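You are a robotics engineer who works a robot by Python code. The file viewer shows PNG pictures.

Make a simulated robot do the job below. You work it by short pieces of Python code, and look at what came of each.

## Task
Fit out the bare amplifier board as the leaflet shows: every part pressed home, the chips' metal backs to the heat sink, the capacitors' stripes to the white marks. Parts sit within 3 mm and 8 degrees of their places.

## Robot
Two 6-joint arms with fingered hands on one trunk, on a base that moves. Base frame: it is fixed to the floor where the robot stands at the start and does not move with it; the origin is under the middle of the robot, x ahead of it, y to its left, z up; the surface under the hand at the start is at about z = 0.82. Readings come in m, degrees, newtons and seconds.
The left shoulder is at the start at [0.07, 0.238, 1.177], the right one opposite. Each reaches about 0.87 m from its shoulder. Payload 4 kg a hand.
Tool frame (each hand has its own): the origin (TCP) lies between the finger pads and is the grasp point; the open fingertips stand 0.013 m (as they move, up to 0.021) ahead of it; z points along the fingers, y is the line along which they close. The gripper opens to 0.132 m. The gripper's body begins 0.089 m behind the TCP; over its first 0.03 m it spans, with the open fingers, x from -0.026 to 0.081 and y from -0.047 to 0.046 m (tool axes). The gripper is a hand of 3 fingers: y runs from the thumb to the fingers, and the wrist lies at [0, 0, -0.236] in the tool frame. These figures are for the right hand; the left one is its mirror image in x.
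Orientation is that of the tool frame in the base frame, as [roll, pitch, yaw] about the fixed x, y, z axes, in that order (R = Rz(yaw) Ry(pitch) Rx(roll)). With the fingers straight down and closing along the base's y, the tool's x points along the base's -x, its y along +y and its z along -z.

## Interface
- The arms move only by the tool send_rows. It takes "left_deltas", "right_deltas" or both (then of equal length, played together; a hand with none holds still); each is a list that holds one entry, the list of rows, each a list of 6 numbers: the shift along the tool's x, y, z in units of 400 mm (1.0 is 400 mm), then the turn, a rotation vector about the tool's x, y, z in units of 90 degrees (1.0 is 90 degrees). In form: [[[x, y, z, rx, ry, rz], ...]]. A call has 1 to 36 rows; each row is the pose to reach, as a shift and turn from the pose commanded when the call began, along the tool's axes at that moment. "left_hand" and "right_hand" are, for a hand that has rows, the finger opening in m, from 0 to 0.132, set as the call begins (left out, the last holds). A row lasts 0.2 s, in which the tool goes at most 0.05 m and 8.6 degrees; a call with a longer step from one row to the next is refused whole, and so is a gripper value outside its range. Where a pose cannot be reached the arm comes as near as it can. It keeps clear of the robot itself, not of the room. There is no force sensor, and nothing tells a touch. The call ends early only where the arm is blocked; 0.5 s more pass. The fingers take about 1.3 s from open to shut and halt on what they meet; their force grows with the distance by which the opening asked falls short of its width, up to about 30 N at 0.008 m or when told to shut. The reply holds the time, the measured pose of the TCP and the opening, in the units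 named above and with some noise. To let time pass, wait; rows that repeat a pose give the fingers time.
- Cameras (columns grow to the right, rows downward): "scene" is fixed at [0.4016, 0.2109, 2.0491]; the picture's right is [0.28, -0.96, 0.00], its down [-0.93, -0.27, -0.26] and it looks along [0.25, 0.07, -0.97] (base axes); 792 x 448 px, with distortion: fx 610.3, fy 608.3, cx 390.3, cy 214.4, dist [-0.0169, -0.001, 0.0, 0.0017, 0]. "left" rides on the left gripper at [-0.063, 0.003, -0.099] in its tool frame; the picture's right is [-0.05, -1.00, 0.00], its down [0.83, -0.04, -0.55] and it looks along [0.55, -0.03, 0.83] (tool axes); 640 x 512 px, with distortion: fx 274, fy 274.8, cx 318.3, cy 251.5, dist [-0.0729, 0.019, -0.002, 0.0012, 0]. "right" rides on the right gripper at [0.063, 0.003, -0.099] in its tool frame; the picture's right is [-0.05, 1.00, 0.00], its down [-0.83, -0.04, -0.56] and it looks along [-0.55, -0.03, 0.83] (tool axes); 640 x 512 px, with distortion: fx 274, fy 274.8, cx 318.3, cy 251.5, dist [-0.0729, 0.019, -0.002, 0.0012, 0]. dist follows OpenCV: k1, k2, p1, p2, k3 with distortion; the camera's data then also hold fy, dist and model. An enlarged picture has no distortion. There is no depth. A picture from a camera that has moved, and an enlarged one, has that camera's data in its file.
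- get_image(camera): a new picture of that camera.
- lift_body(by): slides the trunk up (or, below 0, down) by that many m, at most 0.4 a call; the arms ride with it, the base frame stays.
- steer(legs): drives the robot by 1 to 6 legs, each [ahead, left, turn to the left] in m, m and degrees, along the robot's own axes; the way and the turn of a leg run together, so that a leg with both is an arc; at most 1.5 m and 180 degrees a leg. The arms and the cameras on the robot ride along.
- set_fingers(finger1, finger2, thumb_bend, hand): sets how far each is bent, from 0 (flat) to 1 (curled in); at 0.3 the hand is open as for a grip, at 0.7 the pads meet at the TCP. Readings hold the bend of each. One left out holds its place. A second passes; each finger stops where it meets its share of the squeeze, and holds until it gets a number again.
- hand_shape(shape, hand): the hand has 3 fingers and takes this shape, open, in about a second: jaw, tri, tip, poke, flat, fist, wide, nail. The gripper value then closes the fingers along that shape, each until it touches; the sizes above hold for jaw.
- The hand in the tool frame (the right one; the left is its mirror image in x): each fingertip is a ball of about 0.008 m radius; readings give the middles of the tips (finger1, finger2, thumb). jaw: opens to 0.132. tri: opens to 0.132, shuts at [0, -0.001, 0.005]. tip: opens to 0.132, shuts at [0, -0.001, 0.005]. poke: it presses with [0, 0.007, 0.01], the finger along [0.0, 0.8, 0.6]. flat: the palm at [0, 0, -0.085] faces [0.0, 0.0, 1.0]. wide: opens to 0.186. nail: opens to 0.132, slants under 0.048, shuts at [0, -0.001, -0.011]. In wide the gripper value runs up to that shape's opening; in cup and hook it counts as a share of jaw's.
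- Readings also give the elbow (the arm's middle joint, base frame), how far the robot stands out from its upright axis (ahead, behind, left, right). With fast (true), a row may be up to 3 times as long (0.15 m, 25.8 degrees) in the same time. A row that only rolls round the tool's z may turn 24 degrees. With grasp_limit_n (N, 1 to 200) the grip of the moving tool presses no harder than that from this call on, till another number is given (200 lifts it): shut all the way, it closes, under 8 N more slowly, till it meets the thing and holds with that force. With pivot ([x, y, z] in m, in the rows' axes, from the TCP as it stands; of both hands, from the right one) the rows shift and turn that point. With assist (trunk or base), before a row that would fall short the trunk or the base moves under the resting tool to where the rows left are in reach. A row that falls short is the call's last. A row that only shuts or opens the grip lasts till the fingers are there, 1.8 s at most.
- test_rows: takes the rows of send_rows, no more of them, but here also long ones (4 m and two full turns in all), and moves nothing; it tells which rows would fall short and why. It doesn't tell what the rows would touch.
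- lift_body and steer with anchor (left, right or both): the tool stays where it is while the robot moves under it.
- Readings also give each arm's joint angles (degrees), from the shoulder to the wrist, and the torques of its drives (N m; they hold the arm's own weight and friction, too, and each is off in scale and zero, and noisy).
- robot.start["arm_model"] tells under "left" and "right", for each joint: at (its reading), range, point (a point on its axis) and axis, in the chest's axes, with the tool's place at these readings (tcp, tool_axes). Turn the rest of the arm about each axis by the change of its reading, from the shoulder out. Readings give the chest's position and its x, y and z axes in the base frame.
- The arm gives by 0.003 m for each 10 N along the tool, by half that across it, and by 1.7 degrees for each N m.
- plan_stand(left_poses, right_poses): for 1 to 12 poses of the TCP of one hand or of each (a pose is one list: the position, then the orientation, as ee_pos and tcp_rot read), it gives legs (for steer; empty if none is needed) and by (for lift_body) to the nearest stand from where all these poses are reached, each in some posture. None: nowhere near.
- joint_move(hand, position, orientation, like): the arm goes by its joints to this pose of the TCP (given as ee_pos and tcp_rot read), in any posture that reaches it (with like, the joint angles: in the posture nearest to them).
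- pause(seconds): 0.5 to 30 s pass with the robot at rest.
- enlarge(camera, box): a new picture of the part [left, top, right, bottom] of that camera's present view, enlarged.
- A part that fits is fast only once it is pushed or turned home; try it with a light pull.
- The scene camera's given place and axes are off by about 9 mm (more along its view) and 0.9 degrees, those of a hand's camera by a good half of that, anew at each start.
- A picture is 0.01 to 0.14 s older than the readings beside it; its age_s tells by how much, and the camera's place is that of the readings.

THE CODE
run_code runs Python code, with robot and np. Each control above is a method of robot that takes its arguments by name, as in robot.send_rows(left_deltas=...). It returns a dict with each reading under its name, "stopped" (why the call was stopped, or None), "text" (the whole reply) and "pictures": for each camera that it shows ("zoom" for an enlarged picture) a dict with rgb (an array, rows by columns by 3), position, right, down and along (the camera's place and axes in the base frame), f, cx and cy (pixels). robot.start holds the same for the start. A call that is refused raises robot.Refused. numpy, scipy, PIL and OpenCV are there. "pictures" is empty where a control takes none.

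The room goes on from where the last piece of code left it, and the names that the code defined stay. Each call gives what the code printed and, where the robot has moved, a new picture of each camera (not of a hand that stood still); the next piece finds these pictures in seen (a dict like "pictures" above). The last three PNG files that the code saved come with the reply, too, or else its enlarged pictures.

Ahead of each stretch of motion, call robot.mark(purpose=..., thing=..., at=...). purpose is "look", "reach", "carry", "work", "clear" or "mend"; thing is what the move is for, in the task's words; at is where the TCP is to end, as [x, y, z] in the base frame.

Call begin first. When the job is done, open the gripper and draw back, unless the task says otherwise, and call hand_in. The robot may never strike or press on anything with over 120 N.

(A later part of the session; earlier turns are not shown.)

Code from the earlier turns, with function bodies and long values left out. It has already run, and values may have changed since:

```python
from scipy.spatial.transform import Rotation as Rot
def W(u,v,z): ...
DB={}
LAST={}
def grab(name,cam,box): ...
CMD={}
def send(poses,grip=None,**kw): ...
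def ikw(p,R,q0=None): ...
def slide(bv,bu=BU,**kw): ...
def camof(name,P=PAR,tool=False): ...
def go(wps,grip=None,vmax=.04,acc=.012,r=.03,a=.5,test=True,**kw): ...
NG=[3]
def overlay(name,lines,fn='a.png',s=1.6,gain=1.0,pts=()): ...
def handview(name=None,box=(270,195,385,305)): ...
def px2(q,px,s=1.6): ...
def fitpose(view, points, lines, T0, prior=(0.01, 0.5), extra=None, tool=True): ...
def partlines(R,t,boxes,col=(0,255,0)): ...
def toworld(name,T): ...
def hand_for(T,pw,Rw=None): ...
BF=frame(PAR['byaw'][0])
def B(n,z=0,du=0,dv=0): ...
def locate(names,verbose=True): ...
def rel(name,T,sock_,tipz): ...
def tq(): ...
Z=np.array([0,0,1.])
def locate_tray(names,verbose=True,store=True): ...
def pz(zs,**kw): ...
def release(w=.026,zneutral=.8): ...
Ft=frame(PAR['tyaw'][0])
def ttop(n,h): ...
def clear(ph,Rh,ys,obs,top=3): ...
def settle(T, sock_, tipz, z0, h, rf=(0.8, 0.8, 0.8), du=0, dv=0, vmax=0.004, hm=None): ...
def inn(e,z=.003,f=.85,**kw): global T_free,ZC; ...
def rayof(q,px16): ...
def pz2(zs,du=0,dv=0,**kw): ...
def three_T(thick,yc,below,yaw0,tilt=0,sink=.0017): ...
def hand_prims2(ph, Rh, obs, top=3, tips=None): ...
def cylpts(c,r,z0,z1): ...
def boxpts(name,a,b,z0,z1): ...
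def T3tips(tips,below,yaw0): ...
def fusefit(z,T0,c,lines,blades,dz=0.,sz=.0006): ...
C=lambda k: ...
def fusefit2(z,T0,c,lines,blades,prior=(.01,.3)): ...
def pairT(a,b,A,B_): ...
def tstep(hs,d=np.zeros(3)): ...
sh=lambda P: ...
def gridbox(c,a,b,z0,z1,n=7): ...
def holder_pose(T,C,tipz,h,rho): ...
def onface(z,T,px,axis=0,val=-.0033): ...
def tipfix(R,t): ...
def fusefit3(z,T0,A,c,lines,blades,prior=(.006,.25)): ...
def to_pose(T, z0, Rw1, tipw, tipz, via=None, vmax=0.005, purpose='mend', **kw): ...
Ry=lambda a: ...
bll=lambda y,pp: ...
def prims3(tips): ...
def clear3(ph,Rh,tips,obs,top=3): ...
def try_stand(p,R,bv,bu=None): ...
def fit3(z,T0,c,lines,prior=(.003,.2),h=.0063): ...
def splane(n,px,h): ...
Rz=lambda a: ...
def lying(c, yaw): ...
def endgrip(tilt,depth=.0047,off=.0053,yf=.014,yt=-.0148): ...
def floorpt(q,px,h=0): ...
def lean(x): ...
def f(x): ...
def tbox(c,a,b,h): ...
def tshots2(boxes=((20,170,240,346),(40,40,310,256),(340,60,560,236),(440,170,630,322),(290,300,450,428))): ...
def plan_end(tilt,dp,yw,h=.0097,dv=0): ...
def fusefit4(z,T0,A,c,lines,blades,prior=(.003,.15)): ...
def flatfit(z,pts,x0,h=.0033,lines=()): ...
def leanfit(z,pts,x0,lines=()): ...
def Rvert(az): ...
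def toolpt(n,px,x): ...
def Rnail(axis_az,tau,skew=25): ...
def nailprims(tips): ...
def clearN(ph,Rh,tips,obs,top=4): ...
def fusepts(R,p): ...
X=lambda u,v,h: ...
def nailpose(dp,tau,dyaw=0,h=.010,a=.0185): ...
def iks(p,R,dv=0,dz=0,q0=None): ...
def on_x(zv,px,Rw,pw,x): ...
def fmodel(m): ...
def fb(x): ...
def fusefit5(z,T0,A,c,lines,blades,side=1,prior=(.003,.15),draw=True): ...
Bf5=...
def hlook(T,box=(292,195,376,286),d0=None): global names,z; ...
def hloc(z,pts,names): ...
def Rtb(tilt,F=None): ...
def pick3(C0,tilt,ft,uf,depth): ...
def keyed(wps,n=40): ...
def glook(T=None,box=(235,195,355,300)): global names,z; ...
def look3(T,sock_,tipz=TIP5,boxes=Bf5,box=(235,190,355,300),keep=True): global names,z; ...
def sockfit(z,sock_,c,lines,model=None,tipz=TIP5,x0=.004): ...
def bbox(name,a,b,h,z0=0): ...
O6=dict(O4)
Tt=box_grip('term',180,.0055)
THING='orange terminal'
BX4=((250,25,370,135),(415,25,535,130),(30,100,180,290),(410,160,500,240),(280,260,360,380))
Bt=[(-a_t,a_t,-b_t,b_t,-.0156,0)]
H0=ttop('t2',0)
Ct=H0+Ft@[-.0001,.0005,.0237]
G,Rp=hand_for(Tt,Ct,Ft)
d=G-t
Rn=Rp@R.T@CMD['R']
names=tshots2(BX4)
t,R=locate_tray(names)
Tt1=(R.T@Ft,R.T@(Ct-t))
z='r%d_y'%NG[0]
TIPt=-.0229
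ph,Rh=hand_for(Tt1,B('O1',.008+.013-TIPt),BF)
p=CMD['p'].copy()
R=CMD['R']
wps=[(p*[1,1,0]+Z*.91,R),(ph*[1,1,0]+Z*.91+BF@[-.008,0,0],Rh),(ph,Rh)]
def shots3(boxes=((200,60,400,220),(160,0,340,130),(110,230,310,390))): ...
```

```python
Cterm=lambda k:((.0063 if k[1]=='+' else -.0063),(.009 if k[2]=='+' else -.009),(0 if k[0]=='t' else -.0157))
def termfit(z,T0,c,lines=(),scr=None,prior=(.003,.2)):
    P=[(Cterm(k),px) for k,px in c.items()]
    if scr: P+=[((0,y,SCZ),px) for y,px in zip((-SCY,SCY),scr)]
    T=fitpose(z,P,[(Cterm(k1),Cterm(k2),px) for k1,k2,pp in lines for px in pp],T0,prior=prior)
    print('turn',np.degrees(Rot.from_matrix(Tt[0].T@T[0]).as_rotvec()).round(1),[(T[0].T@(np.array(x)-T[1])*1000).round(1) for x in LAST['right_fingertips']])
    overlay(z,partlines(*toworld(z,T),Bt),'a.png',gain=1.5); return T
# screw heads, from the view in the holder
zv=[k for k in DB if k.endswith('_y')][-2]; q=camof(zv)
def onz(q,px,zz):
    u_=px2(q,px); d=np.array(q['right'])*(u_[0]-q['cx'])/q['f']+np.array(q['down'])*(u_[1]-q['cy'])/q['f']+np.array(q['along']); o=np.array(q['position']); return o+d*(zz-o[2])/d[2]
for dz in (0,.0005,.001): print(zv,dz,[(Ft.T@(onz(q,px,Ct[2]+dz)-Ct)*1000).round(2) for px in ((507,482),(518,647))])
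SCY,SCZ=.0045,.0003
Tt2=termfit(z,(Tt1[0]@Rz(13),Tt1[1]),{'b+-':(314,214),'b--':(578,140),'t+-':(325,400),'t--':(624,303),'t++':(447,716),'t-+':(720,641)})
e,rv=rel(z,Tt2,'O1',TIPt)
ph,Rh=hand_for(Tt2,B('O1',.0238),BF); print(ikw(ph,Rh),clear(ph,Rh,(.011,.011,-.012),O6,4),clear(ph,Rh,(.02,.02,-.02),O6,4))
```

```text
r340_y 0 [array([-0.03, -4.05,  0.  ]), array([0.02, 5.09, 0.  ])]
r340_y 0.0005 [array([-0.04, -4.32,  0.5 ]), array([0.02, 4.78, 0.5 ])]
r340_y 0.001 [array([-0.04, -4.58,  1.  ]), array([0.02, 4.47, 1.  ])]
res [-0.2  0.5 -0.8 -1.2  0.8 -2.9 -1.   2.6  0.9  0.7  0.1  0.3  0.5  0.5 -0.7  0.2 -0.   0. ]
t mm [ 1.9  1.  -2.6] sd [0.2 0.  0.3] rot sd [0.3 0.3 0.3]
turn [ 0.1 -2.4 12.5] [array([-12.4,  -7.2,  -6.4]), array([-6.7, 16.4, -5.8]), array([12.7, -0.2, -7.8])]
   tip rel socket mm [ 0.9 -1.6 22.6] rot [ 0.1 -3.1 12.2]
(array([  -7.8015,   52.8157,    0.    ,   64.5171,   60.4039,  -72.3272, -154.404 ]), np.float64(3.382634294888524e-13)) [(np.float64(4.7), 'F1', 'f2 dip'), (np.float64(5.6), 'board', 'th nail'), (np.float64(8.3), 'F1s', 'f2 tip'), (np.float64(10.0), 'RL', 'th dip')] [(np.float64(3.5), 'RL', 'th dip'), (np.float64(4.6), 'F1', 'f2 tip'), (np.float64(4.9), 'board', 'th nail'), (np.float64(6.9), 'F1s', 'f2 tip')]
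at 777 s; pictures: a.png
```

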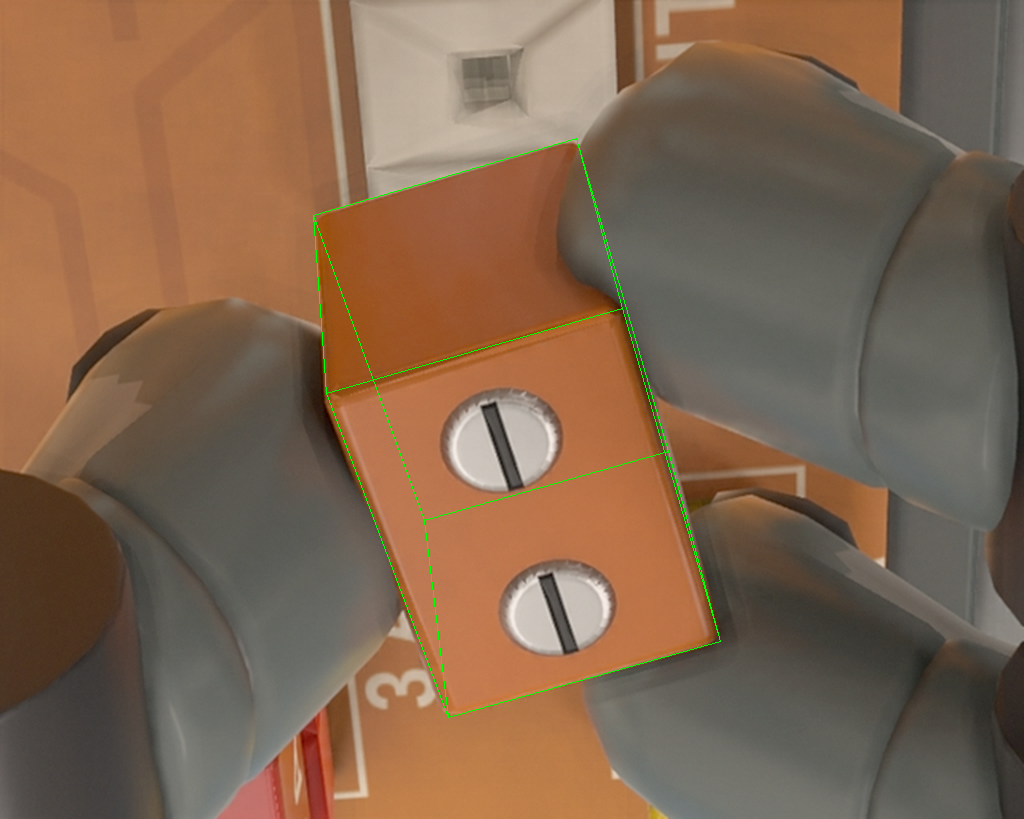

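```python
SCY,SCZ=.0045,.001
settle(Tt2,'O1',TIPt,z,.0098,rf=(.9,.9,1.0),hm=.016)
e,rv=look3(Tt2,'O1',TIPt,Bt,box=(272,205,368,291)); tq()
```

```text
t 777.9 tcp uvz [ 0.8051 -0.0206  0.8656] rot [174.9, -0.3, -90.5] w 0.0075 | base uv [0.1972 0.2917] phi 35.6 chest z 1.4239 | q [-9.5, 54.5, 0.0, 66.5, 62.4, -72.3, -153.8]
   err uvz mm [ 0.9 -1.4 -1.6] rot [ 0.05 -0.06  0.24]
   located: n 70 rms mm 0.07 d [1.  1.6 0.5] [ 0.08 -0.11 -0.64] sd [0.06 0.08 0.16] tcp [806.  -19.  866.1]
   tip rel socket mm [0.6 0.7 9.1] rot [ 0.2 -0.  -0. ]
   torques [3.02, 12.14, -0.42, 2.48, 0.03, -0.18, 0.09] tips [[0.0115, 0.011, 0.0047], [-0.0117, 0.0093, 0.0036], [0.0008, -0.0122, 0.0036]]
at 778 s; pictures: scene, right, a.png
```

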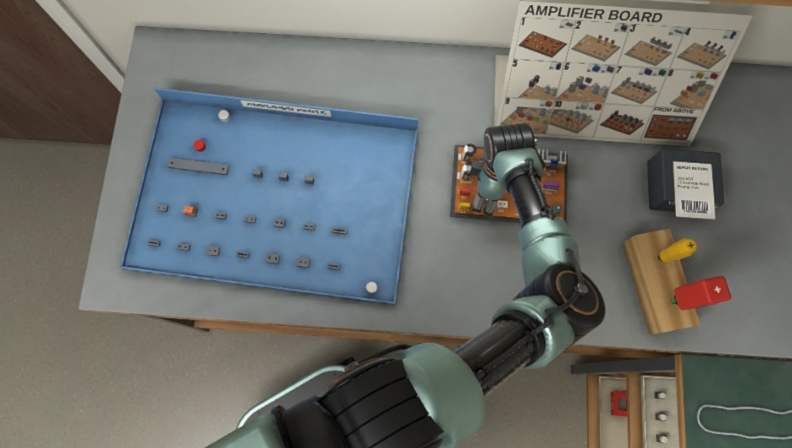

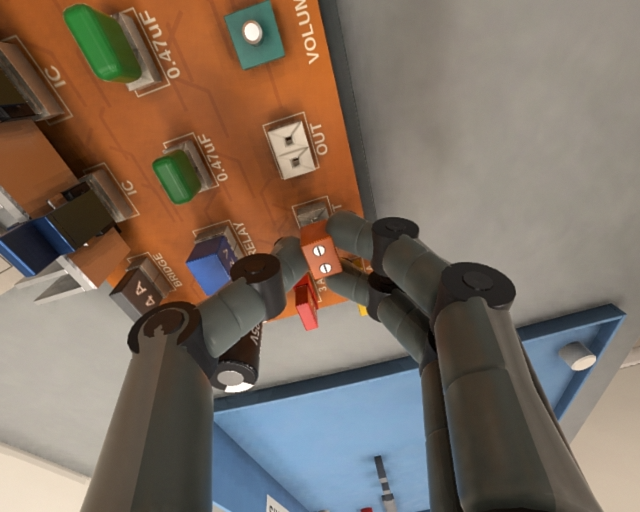

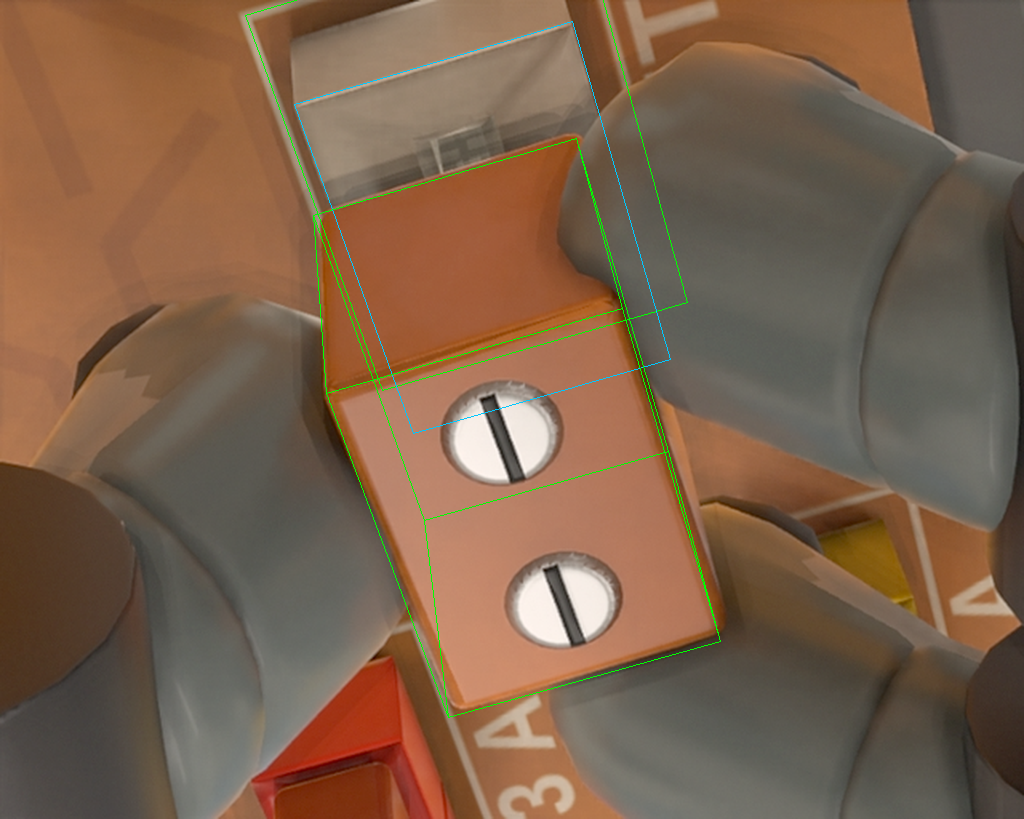

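```python
Tt2=termfit(z,Tt2,{'b+-':(315,212),'b--':(578,131),'t+-':(325,396),'t--':(624,294),'t++':(456,713),'t-+':(728,631)},prior=(.001,.05))
e,rv=rel(z,Tt2,'O1',TIPt)
inn(e,.0025,f=.9)
e,rv=look3(Tt2,'O1',TIPt,Bt,box=(272,205,368,291)); tq()
```

```text
res [-0.3  0.1 -0.9 -0.8  1.  -2.7 -1.2  2.4  1.   0.2  0.4  0.8  0.5  0.2 -0.2 -0.  -0.  -0.4]
t mm [ 2.3  1.2 -2.8] sd [0.2 0.  0.3] rot sd [0.3 0.3 0.3]
turn [ 0.3 -2.4 13.7] [array([-12.3,  -6.5,  -6.6]), array([-5. , 15.6, -5.8]), array([12.8, -1.6, -7.6])]
   tip rel socket mm [0.3 0.4 9.4] rot [ 0.4 -0.   1.2]
t 779.7 tcp uvz [ 0.8063 -0.0205  0.8629] rot [175.0, -0.4, -90.5] w 0.0082 | base uv [0.1972 0.2917] phi 35.6 chest z 1.4247 | q [-8.6, 53.8, 0.0, 65.2, 61.6, -72.2, -154.6]
   err uvz mm [ 2.5 -0.8  2.5] rot [-0.06 -0.14  0.24]
   hand pushes with uvz N [ 1.3 -1.  -7. ]
   located: n 64 rms mm 0.07 d [0.1 1.  0.2] [ 0.04 -0.17 -0.67] sd [0.05 0.07 0.14] tcp [806.4 -19.5 863.1]
   tip rel socket mm [ 0.7 -0.1  6.4] rot [ 0.2 -0.2  1.1]
   torques [2.7, 9.92, -0.3, 0.98, -0.42, 0.05, -0.04] tips [[0.0116, 0.0124, 0.0047], [-0.0121, 0.0089, 0.0042], [-0.0001, -0.0097, 0.0029]]
at 780 s; pictures: scene, a.png
```

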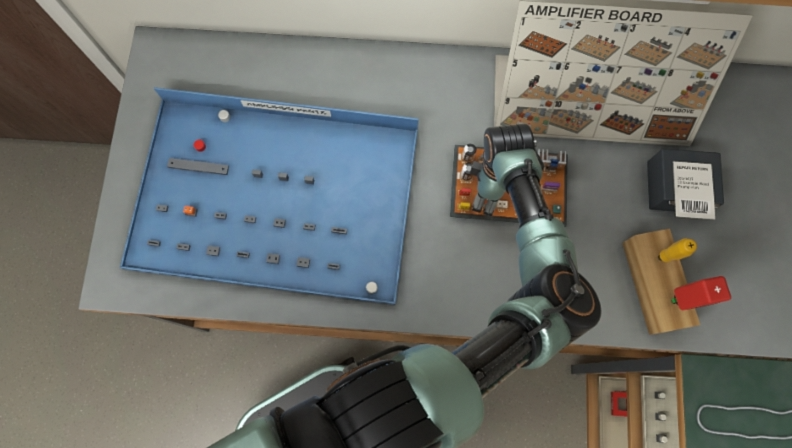

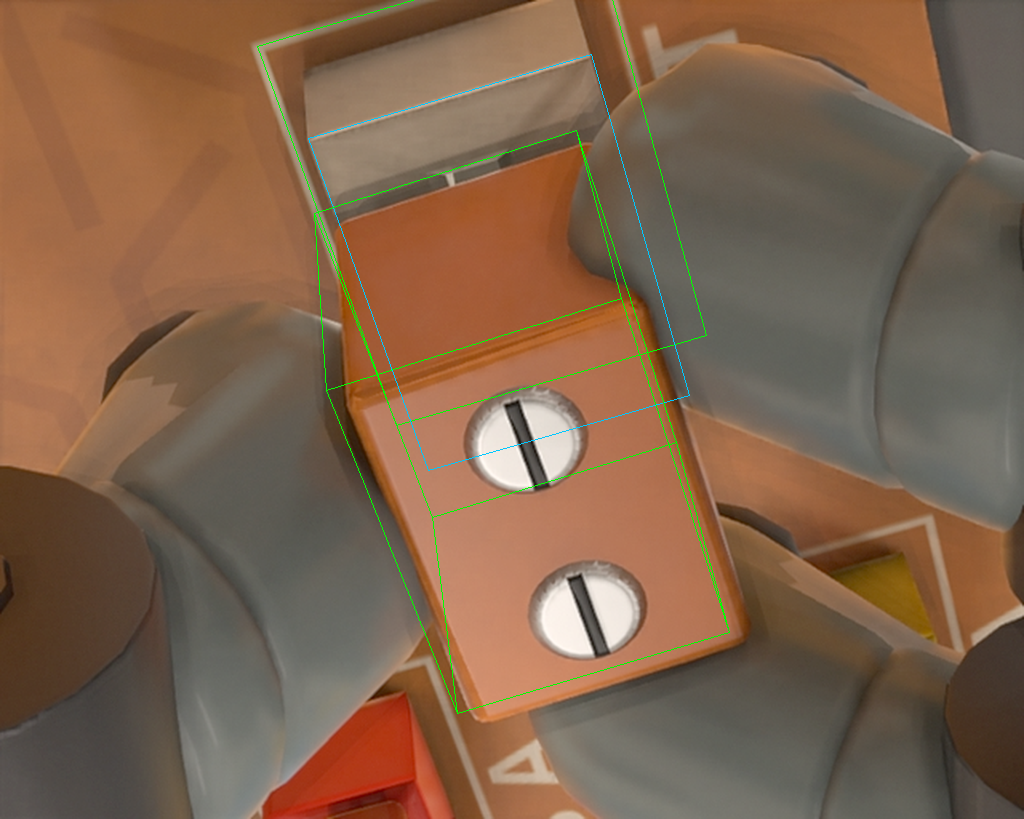

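```python
Rw,pw=sockfit(z,'O1',{'b+-':(334,222),'b--':(592,140),'t+-':(346,403),'t--':(643,300),'t++':(478,724),'t-+':(750,638)},[],model=Cterm,tipz=TIPt,x0=.006)
pz2([1.5,.5,-.5,-1.5,-2.5,-3.5,-4.5,-5.5,-6.5],du=-.8,dv=0)
e,rv=look3(Tt2,'O1',TIPt,Bt,box=(272,205,368,291)); tq(); overlay(z,partlines(BF,B('O1',.024),Bt),'a.png',gain=1.5)
```

```text
res [-1.4  0.3  0.4 -1.4  0.3 -2.1 -0.7  2.   0.8 -0.2  0.6  1.   0.4  1.2  0.3 -0.2  0.7]
   tip mm [0.1 0.3 7. ] sd z 0.27 rot [ 0.8 -0.5  1.6]
t 781.8 tcp uvz [ 0.8066 -0.0216  0.857 ] rot [175.1, -0.5, -90.6] w 0.0084 | base uv [0.1972 0.2917] phi 35.6 chest z 1.424 | q [-7.6, 52.6, 0.0, 63.7, 60.3, -71.9, -155.6]
   err uvz mm [ 3.6 -1.9  5.6] rot [-0.18 -0.21  0.14]
   hand pushes with uvz N [ -0.4  -0.1 -12.2]
   located: n 57 rms mm 0.1 d [-0.3  2.2 -0.2] [ 0.01 -0.26 -0.52] sd [0.05 0.06 0.14] tcp [806.3 -19.4 856.8]
   tip rel socket mm [ 0.7 -0.1  0.1] rot [ 0.  -0.3  1.2]
   torques [0.99, 7.07, -0.4, 0.3, -0.11, -0.2, -0.07] tips [[0.0116, 0.0124, 0.0047], [-0.0121, 0.0081, 0.0026], [-0.0001, -0.0097, 0.0029]]
at 782 s; pictures: scene, right, a.png
```

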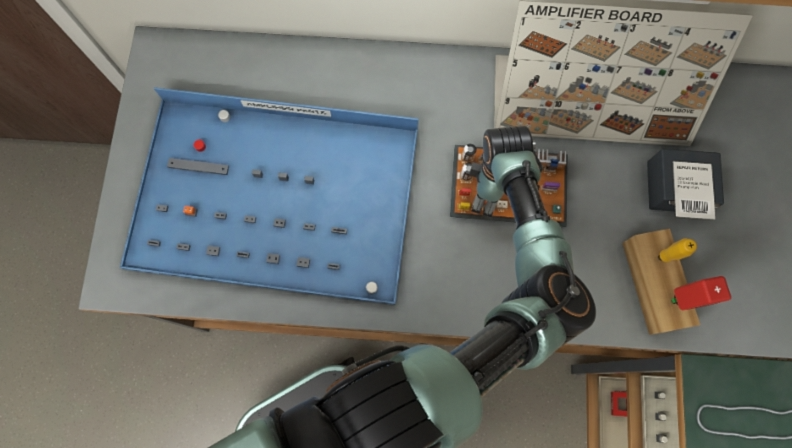

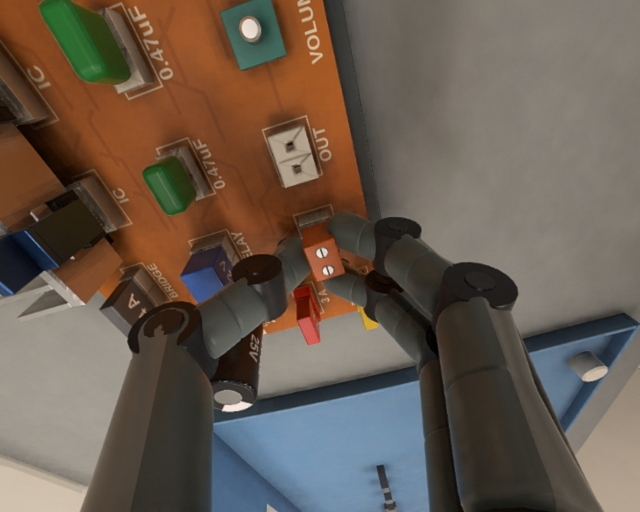

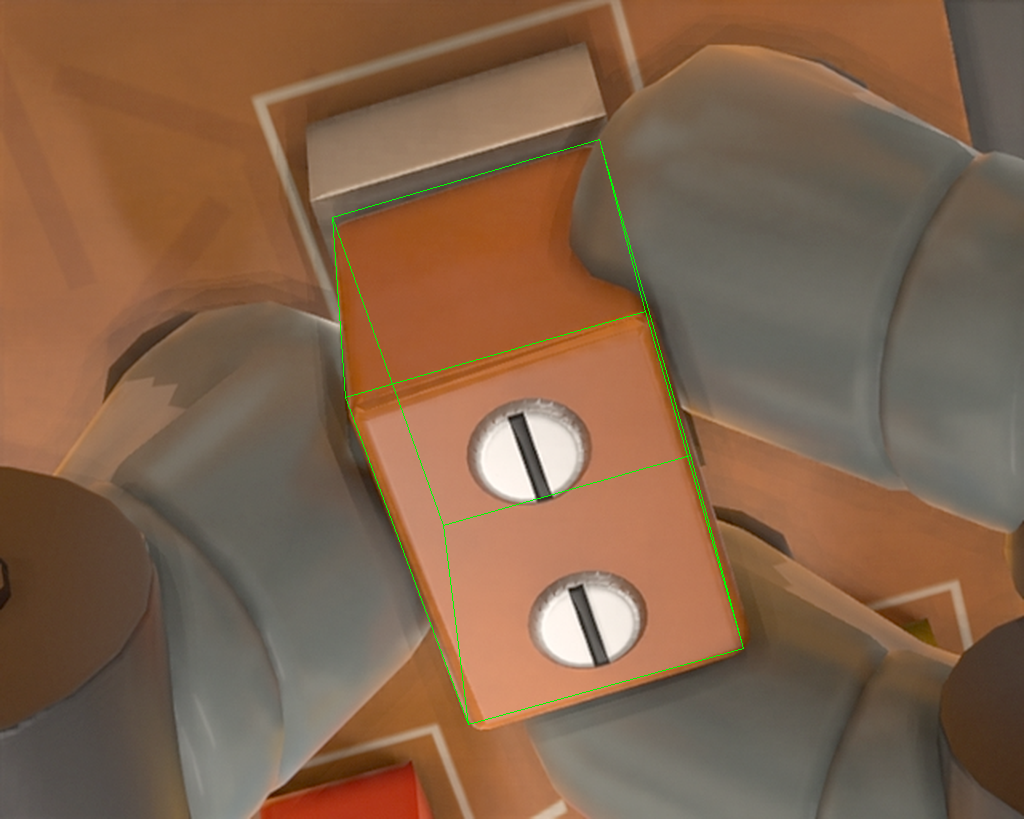

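```python
pz([-7.5,-8.2])
pz([-5,-2,.5,2.3,3.5])
e,rv=look3(Tt2,'O1',TIPt,Bt,box=(272,205,368,291)); tq(); overlay(z,partlines(BF,B('O1',.024),Bt),'a.png',gain=1.5)
```

```text
t 782.3 tcp uvz [ 0.8067 -0.0215  0.8568] rot [175.1, -0.5, -90.6] w 0.0085 | base uv [0.1972 0.2917] phi 35.6 chest z 1.424 | q [-7.4, 52.5, 0.0, 63.5, 60.2, -72.0, -155.7]
   err uvz mm [ 3.7 -1.8  7.1] rot [-0.18 -0.21  0.14]
   hand pushes with uvz N [  0.3  -0.2 -14.5]
t 783.5 tcp uvz [ 0.806  -0.0195  0.8587] rot [175.0, -0.3, -90.7] w 0.0075 | base uv [0.1972 0.2917] phi 35.6 chest z 1.4231 | q [-9.0, 53.5, 0.0, 65.4, 61.4, -71.8, -154.4]
   err uvz mm [ 2.9  0.1 -2.7] rot [ 0.03 -0.16  0.04]
   hand pushes with uvz N [-2.  -1.5  6. ]
   located: n 57 rms mm 0.09 d [-0.2  0.3 -0.3] [ 0.   -0.15 -0.51] sd [0.05 0.06 0.12] tcp [805.8 -19.2 858.4]
   tip rel socket mm [0.2 0.2 1.7] rot [ 0.3 -0.2  1.1]
   torques [3.52, 14.12, -0.26, 2.16, -0.12, -0.88, 0.02] tips [[0.0115, 0.0107, 0.0046], [-0.0124, 0.0084, 0.0036], [-0.0001, -0.0111, 0.0029]]
at 783 s; pictures: scene, left, a.png
```

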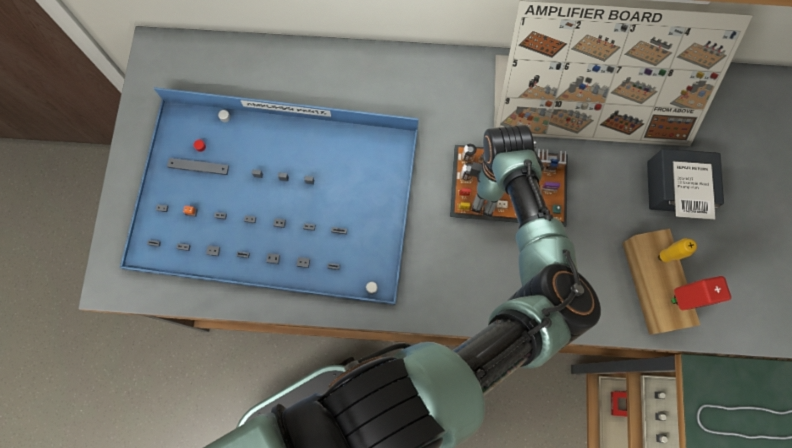

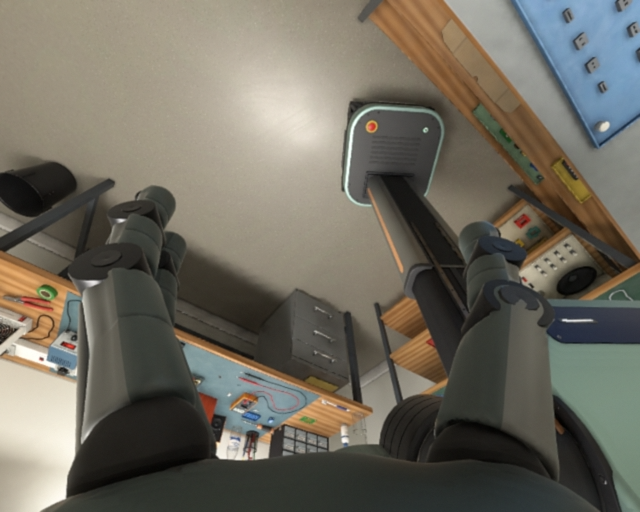

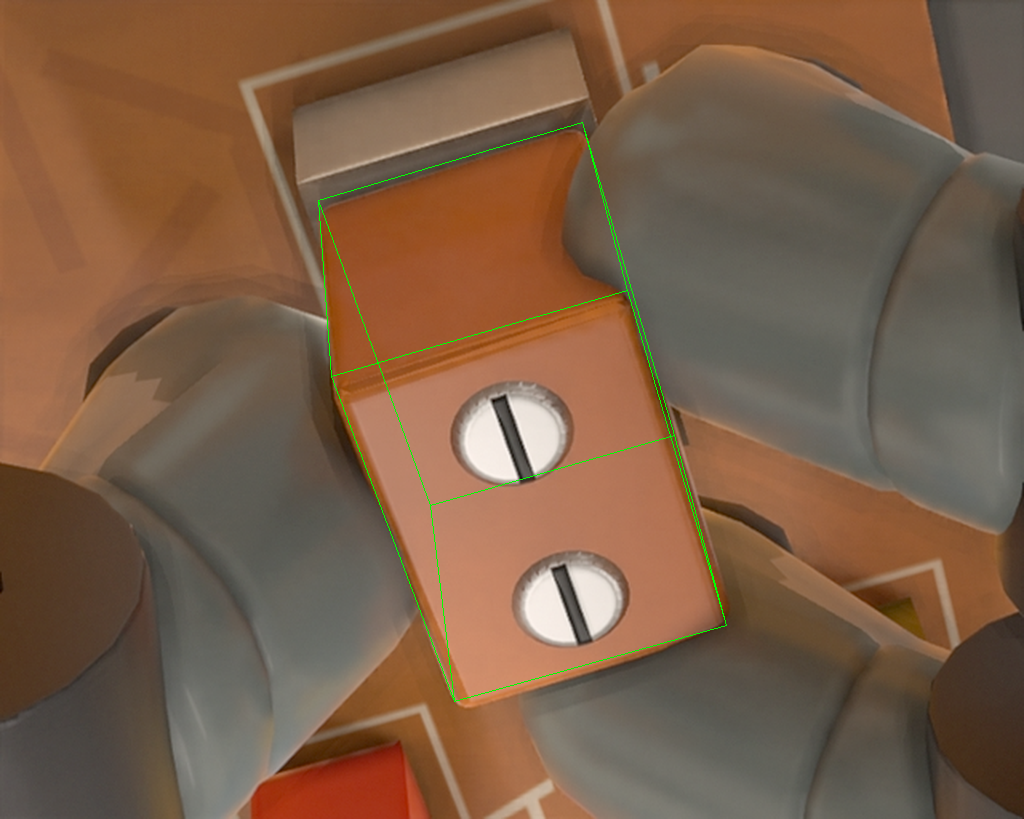

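```python
release(.021,1.0); tq()
p=CMD['p'].copy(); R=CMD['R']
G,Rp=hand_for(Tt,ttop('t1',.0237),Ft)
robot.mark(purpose='clear',thing=THING,at=list(p+Z*.05))
go([(p+Z*.02,R),(p*[1,1,0]+Z*.91+W(-.02,.02,0),Rp)],vmax=.018,acc=.004,r=.008,a=0,test=False)
names=shots3(); locate(names); z=names[0][:-1]+'z'; grab(z,'right',[215,120,385,290]); overlay(z,partlines(BF,B('O1',.024),Bt)+partlines(BF,B('F1',.0222),Bf5[:1]),'a.png',gain=1.4)
robot.mark(purpose='reach',thing=THING,at=list(G))
slide(.485)
go([(G+Z*.055,Rp),(G+Z*.022,Rp)],grip=.03,vmax=.042,acc=.008,r=.025,a=0); tq()
```

```text
t 785.2 tcp uvz [ 0.8046 -0.0196  0.858 ] rot [174.9, -0.4, -90.6] w 0.0223 | base uv [0.1972 0.2917] phi 35.6 chest z 1.4256 | q [-8.3, 53.0, 0.0, 64.8, 60.9, -72.1, -154.9]
   err uvz mm [ 1.6  0.  -0.9] rot [-0.04 -0.04  0.14]
   torques [3.75, 13.21, -0.35, 2.66, 0.02, -0.06, 0.1] tips [[0.012, 0.019, 0.0064], [-0.0124, 0.0189, 0.0056], [-0.0005, -0.0197, 0.0037]]
t 787.2 tcp uvz [ 0.7856 -0.0011  0.9093] rot [177.5, 0.1, -80.0] w 0.0223 | base uv [0.1972 0.2917] phi 35.6 chest z 1.4256 | q [-25.9, 67.8, 0.0, 84.8, 71.8, -64.3, -149.2]
   err uvz mm [ 2.6 -1.4 -0.7] rot [ 0.1  -0.12  0.08]
   located: n 156 rms mm 0.1 d [0.3 0.7 0.4] [ 0.04 -0.27 -0.57] sd [0.12 0.13 0.13] tcp [786.   -0.3 909.7]
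t 789.4 tcp uvz [0.7867 0.1964 0.9114] rot [177.5, -0.1, -79.8] w 0.0223 | base uv [0.1962 0.4885] phi 35.5 chest z 1.4236 | q [-25.9, 67.8, 0.0, 84.8, 71.8, -64.3, -149.3]
t 793.5 tcp uvz [0.7269 0.5768 0.8696] rot [177.5, 0.0, -79.8] w 0.0311 | base uv [0.1962 0.4884] phi 35.5 chest z 1.4236 | q [12.8, 0.8, 0.0, 80.4, 2.4, -95.1, -143.2]
   err uvz mm [ 0.5 -1.9 -0. ] rot [-0.   -0.12  0.28]
   torques [9.46, -0.09, -0.37, 6.02, 0.01, -0.2, 0.03] tips [[0.012, 0.0231, 0.0046], [-0.012, 0.0233, 0.0048], [-0.0002, -0.0238, 0.0038]]
at 794 s; pictures: scene, right, left, a.png
```

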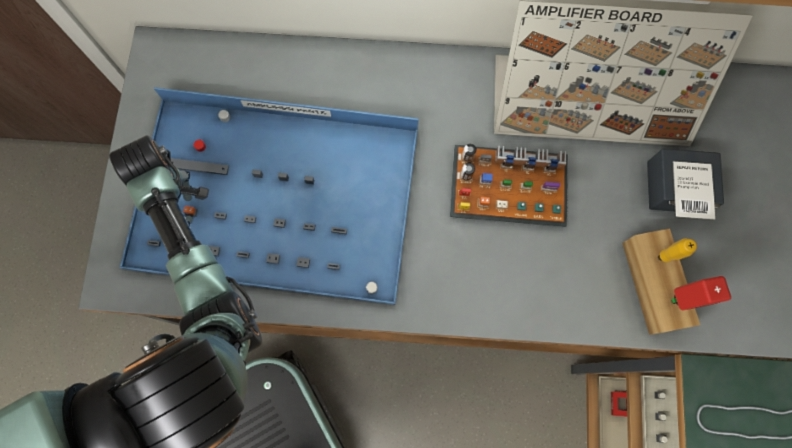

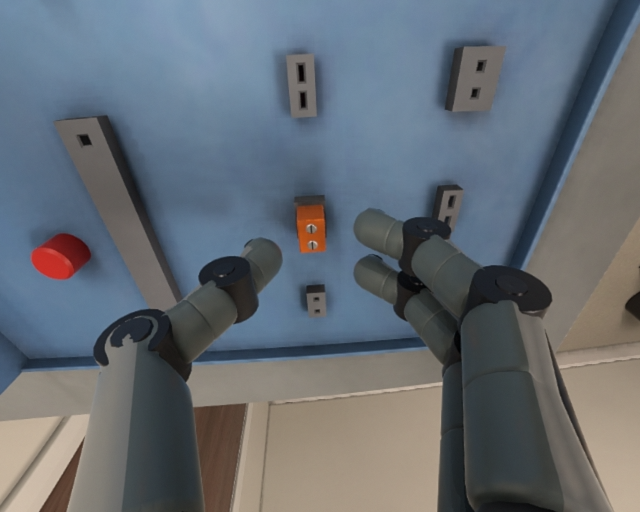

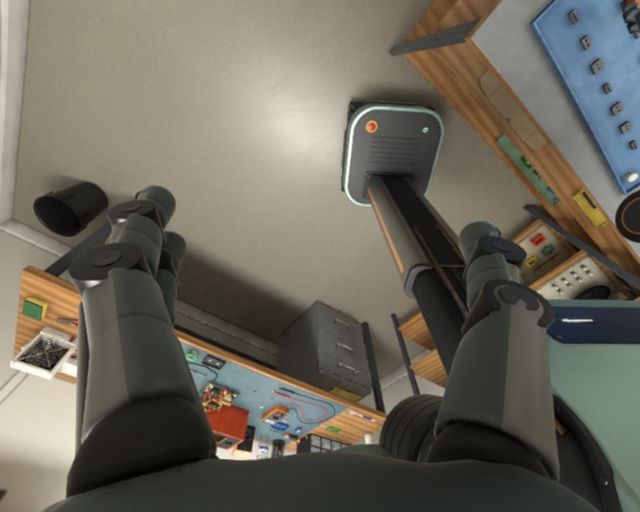

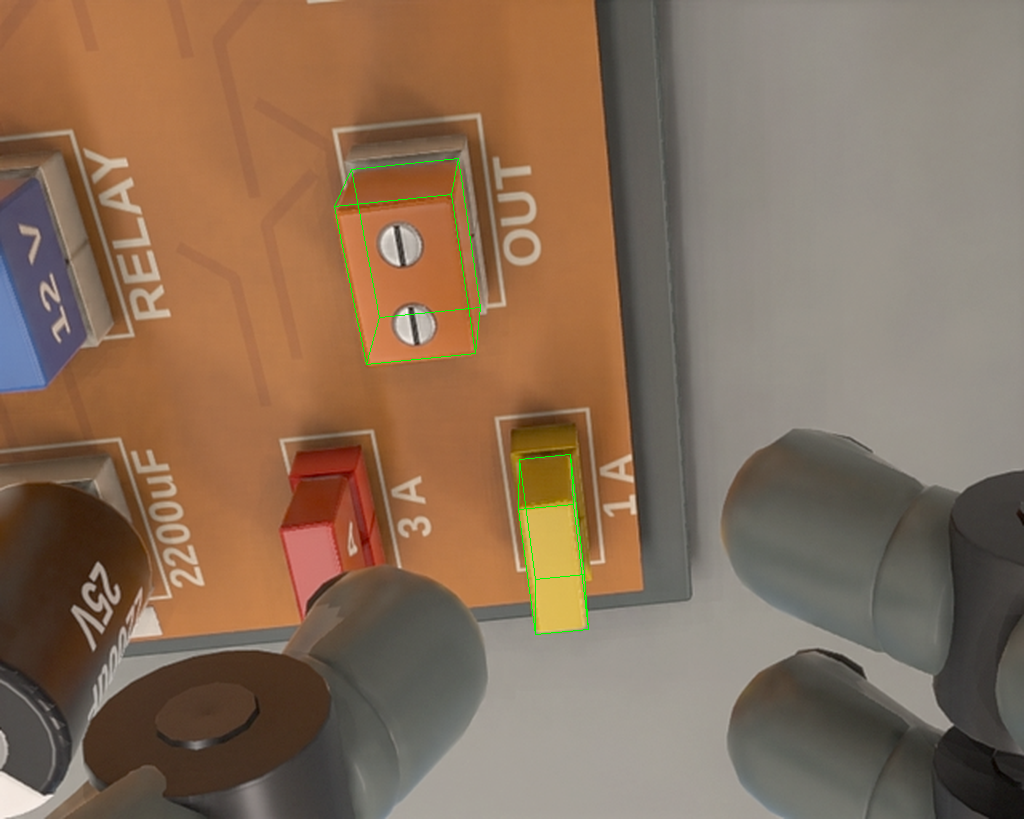

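```python
BX4=((250,25,370,135),(415,25,535,130),(20,100,200,300),(410,160,500,240),(280,260,360,340))
names=tshots2(BX4); t,R=locate_tray(names); print((Ft.T@(t-G)*1000).round(1))
KN3=names[0].split('_')[0]+'_k'; grab(KN3,'right',[15,215,115,295])
H0=ttop('t1',0)
z='r%d_y'%NG[0]; grab(z,'right',[270,180,356,260]); overlay(z,partlines(Ft,H0+Z*.0237,Bt,(255,0,255)),'a.png',gain=1.4); overlay(KN3,[],'b.png',gain=1.5)
```

```text
tray: n 84 rms mm 0.17 d [-3.3  1.5 -0.4] [ 0.04 -0.09 -0.07] sd [0.1  0.11 0.17] tcp [723.6 578.4 869.2]
[-2.8 -0.4 21.6]
at 794 s; pictures: a.png, b.png
```

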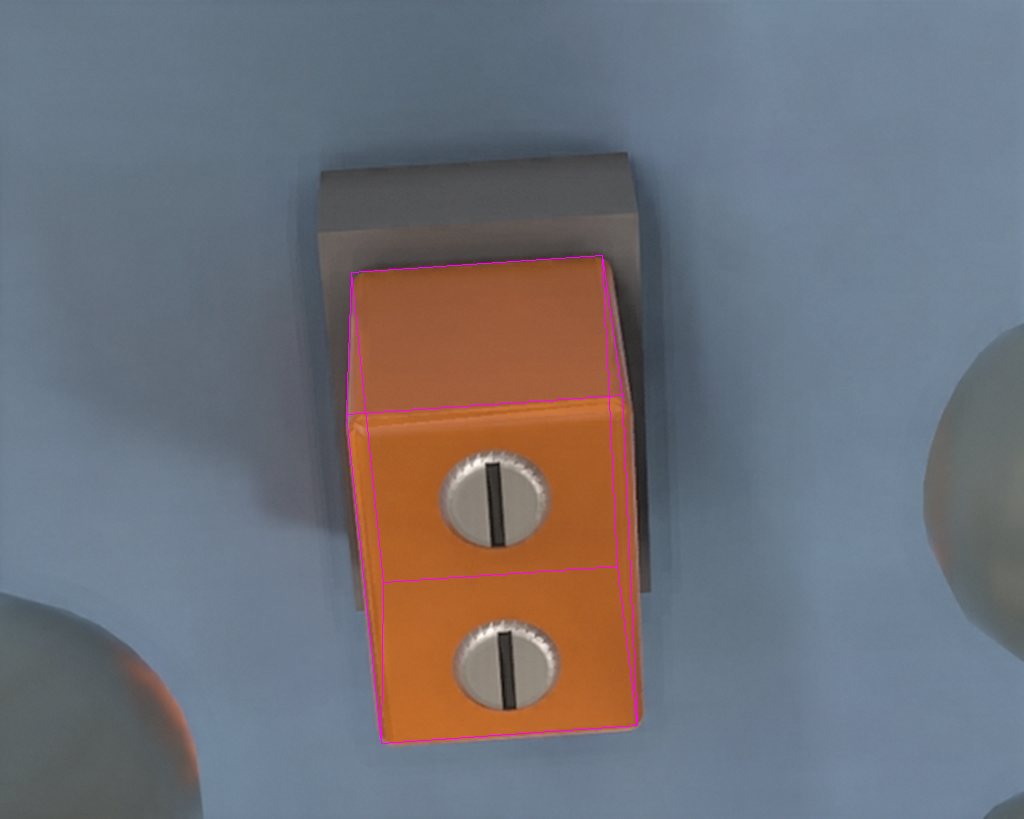

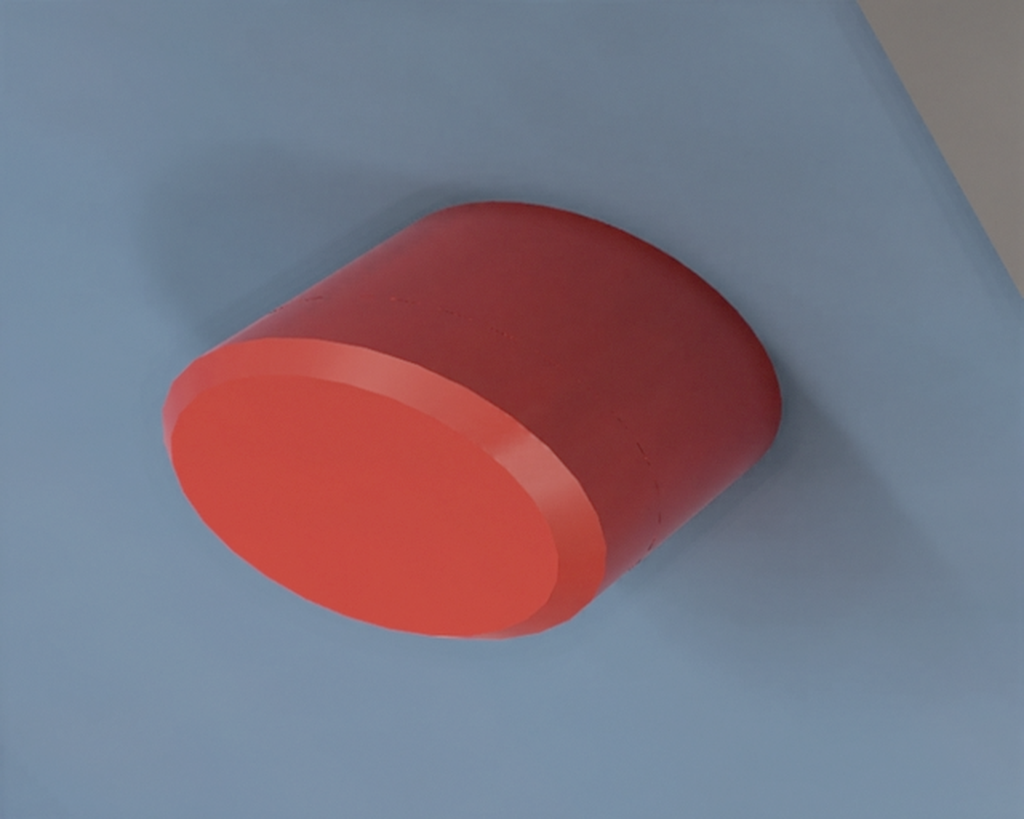

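```python
Ct=H0+Ft@[-.0001,.0001,.0237]
G,Rp=hand_for(Tt,Ct,Ft)
d=G+Z*.0006-t; Rn=Rp@R.T@CMD['R']; p=CMD['p'].copy()
robot.mark(purpose='reach',thing=THING,at=list(p+d))
go([(p+d*[1,1,.35],Rn),(p+d,Rn)],vmax=.008,acc=.003,a=0,r=.004,test=False)
names=tshots2(BX4); t,R=locate_tray(names); off=Ft.T@(t-G); print('off',(off*1000).round(1))
p=CMD['p']-Ft@(off*(abs(off)>.0006)*.8); R=CMD['R']
send([(p,R)]*4,grip=0.006,grasp_limit_n=17); tq()
names=tshots2(BX4); t,R=locate_tray(names); print('off',(Ft.T@(t-G)*1000).round(1))
Tt1=(R.T@Ft,R.T@(Ct-t))
z='r%d_y'%NG[0]; grab(z,'right',[272,205,368,291]); overlay(z,partlines(*toworld(z,Tt1),Bt),'a.png',gain=1.5)
```

```text
t 794.9 tcp uvz [0.7299 0.5778 0.8486] rot [177.6, 0.1, -80.3] w 0.0311 | base uv [0.1962 0.4884] phi 35.5 chest z 1.4236 | q [13.7, 0.9, 0.0, 75.5, 2.4, -91.2, -142.9]
   err uvz mm [ 0.7 -1.4 -0. ] rot [ 0.13 -0.43 -0.  ]
   tray: n 66 rms mm 0.18 d [-3.1  1.1  0.2] [-0.04  0.01 -0.08] sd [0.07 0.1  0.17] tcp [726.7 578.9 848.8]
off [0.4 0.1 1.2]
t 796.5 tcp uvz [0.7286 0.5778 0.8495] rot [177.6, 0.1, -80.3] w 0.0119 | base uv [0.1962 0.4884] phi 35.5 chest z 1.4236 | q [13.6, 0.9, 0.0, 75.5, 2.4, -91.1, -142.9]
   err uvz mm [-0.5 -1.4  1.8] rot [ 0.13 -0.43 -0.  ]
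   torques [10.09, -0.37, -0.34, 5.62, -0.1, -0.1, 0.08] tips [[0.0129, 0.0109, 0.0042], [-0.0124, 0.0117, 0.0045], [0.0001, -0.0136, 0.0025]]
   tray: n 60 rms mm 0.17 d [-2.6  1.1 -1.3] [-0.04  0.   -0.07] sd [0.08 0.1  0.17] tcp [726.1 578.9 848.2]
off [-0.3  0.1  0.5]
at 797 s; pictures: scene, right, a.png
```

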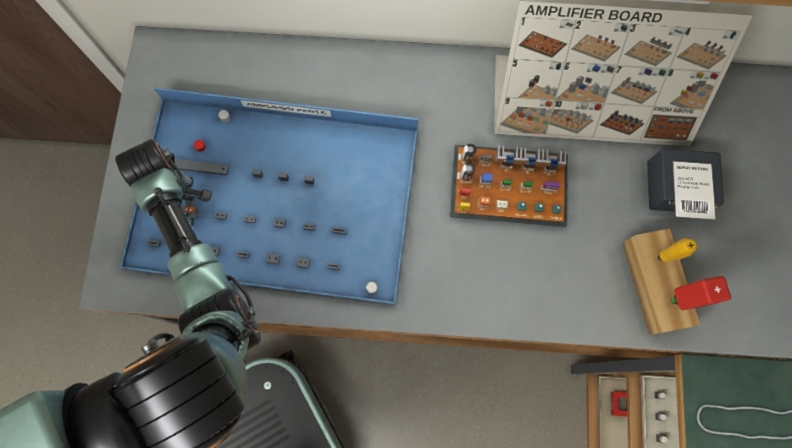

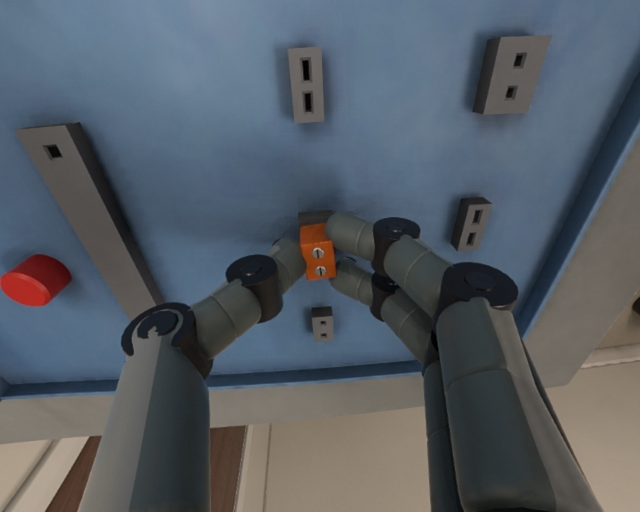

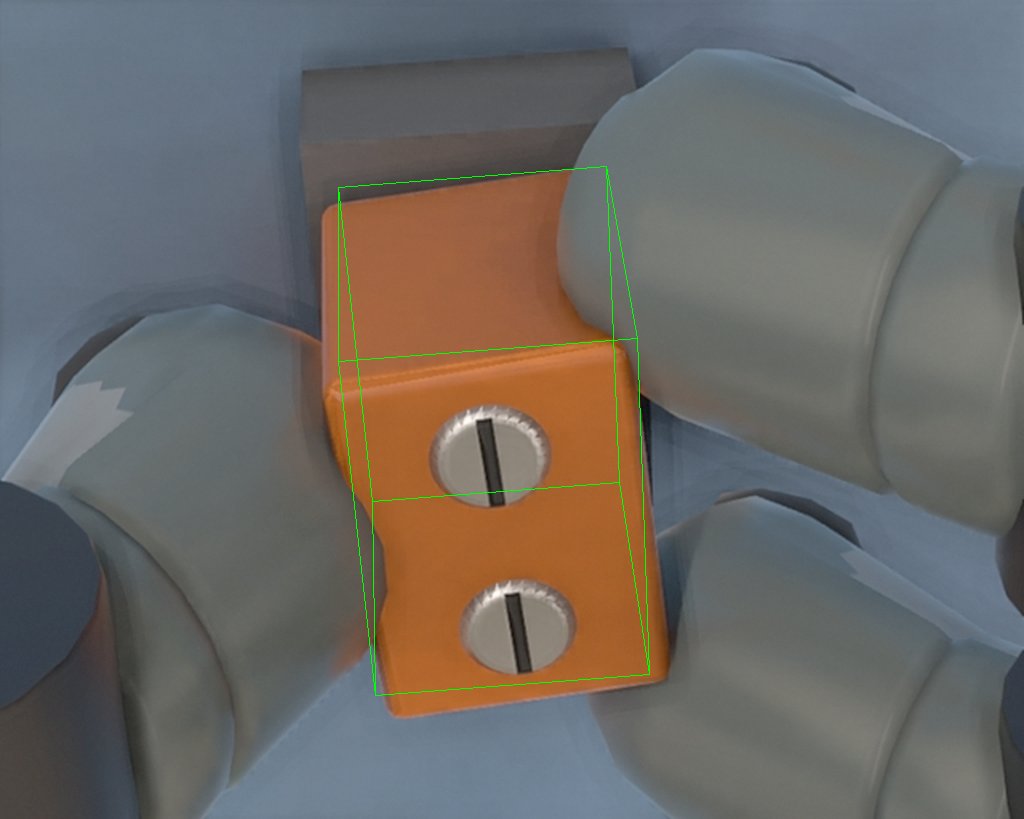

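```python
ph,Rh=hand_for(Tt1,B('O2',.008+.013-TIPt),BF)
robot.mark(purpose='carry',thing=THING,at=list(ph))
p=CMD['p'].copy(); R=CMD['R']
send([(p+Z*h,R) for h in (.001,.003,.007,.012,.02,.031,.043,.053,.059,.062)]); tq()
slide(.24); tq()
z=handview(box=(272,205,368,291)); overlay(z,[],'a.png',gain=1.5)
```

```text
t 798.8 tcp uvz [0.7293 0.5773 0.9099] rot [177.0, -0.1, -80.3] w 0.0119 | base uv [0.1962 0.4884] phi 35.5 chest z 1.4236 | q [13.9, 1.3, 0.0, 86.2, 3.1, -102.4, -142.4]
   err uvz mm [ 0.1 -1.9  0.2] rot [-0.06  0.18 -0.  ]
   torques [10.34, -0.18, -0.33, 5.34, -0.04, -0.22, 0.06] tips [[0.0129, 0.0109, 0.0042], [-0.0124, 0.0117, 0.0045], [0.0001, -0.0136, 0.0025]]
t 801.2 tcp uvz [0.7312 0.3261 0.9099] rot [177.0, 0.1, -80.6] w 0.0119 | base uv [0.1998 0.2438] phi 35.5 chest z 1.4247 | q [13.9, 1.3, 0.0, 86.1, 3.1, -102.4, -142.4]
   torques [10.6, -1.18, -0.33, 5.44, -0.06, -0.04, 0.04] tips [[0.0121, 0.0106, 0.0037], [-0.0124, 0.0117, 0.0045], [0.0001, -0.0136, 0.0025]]
at 801 s; pictures: scene, right, left, a.png
```

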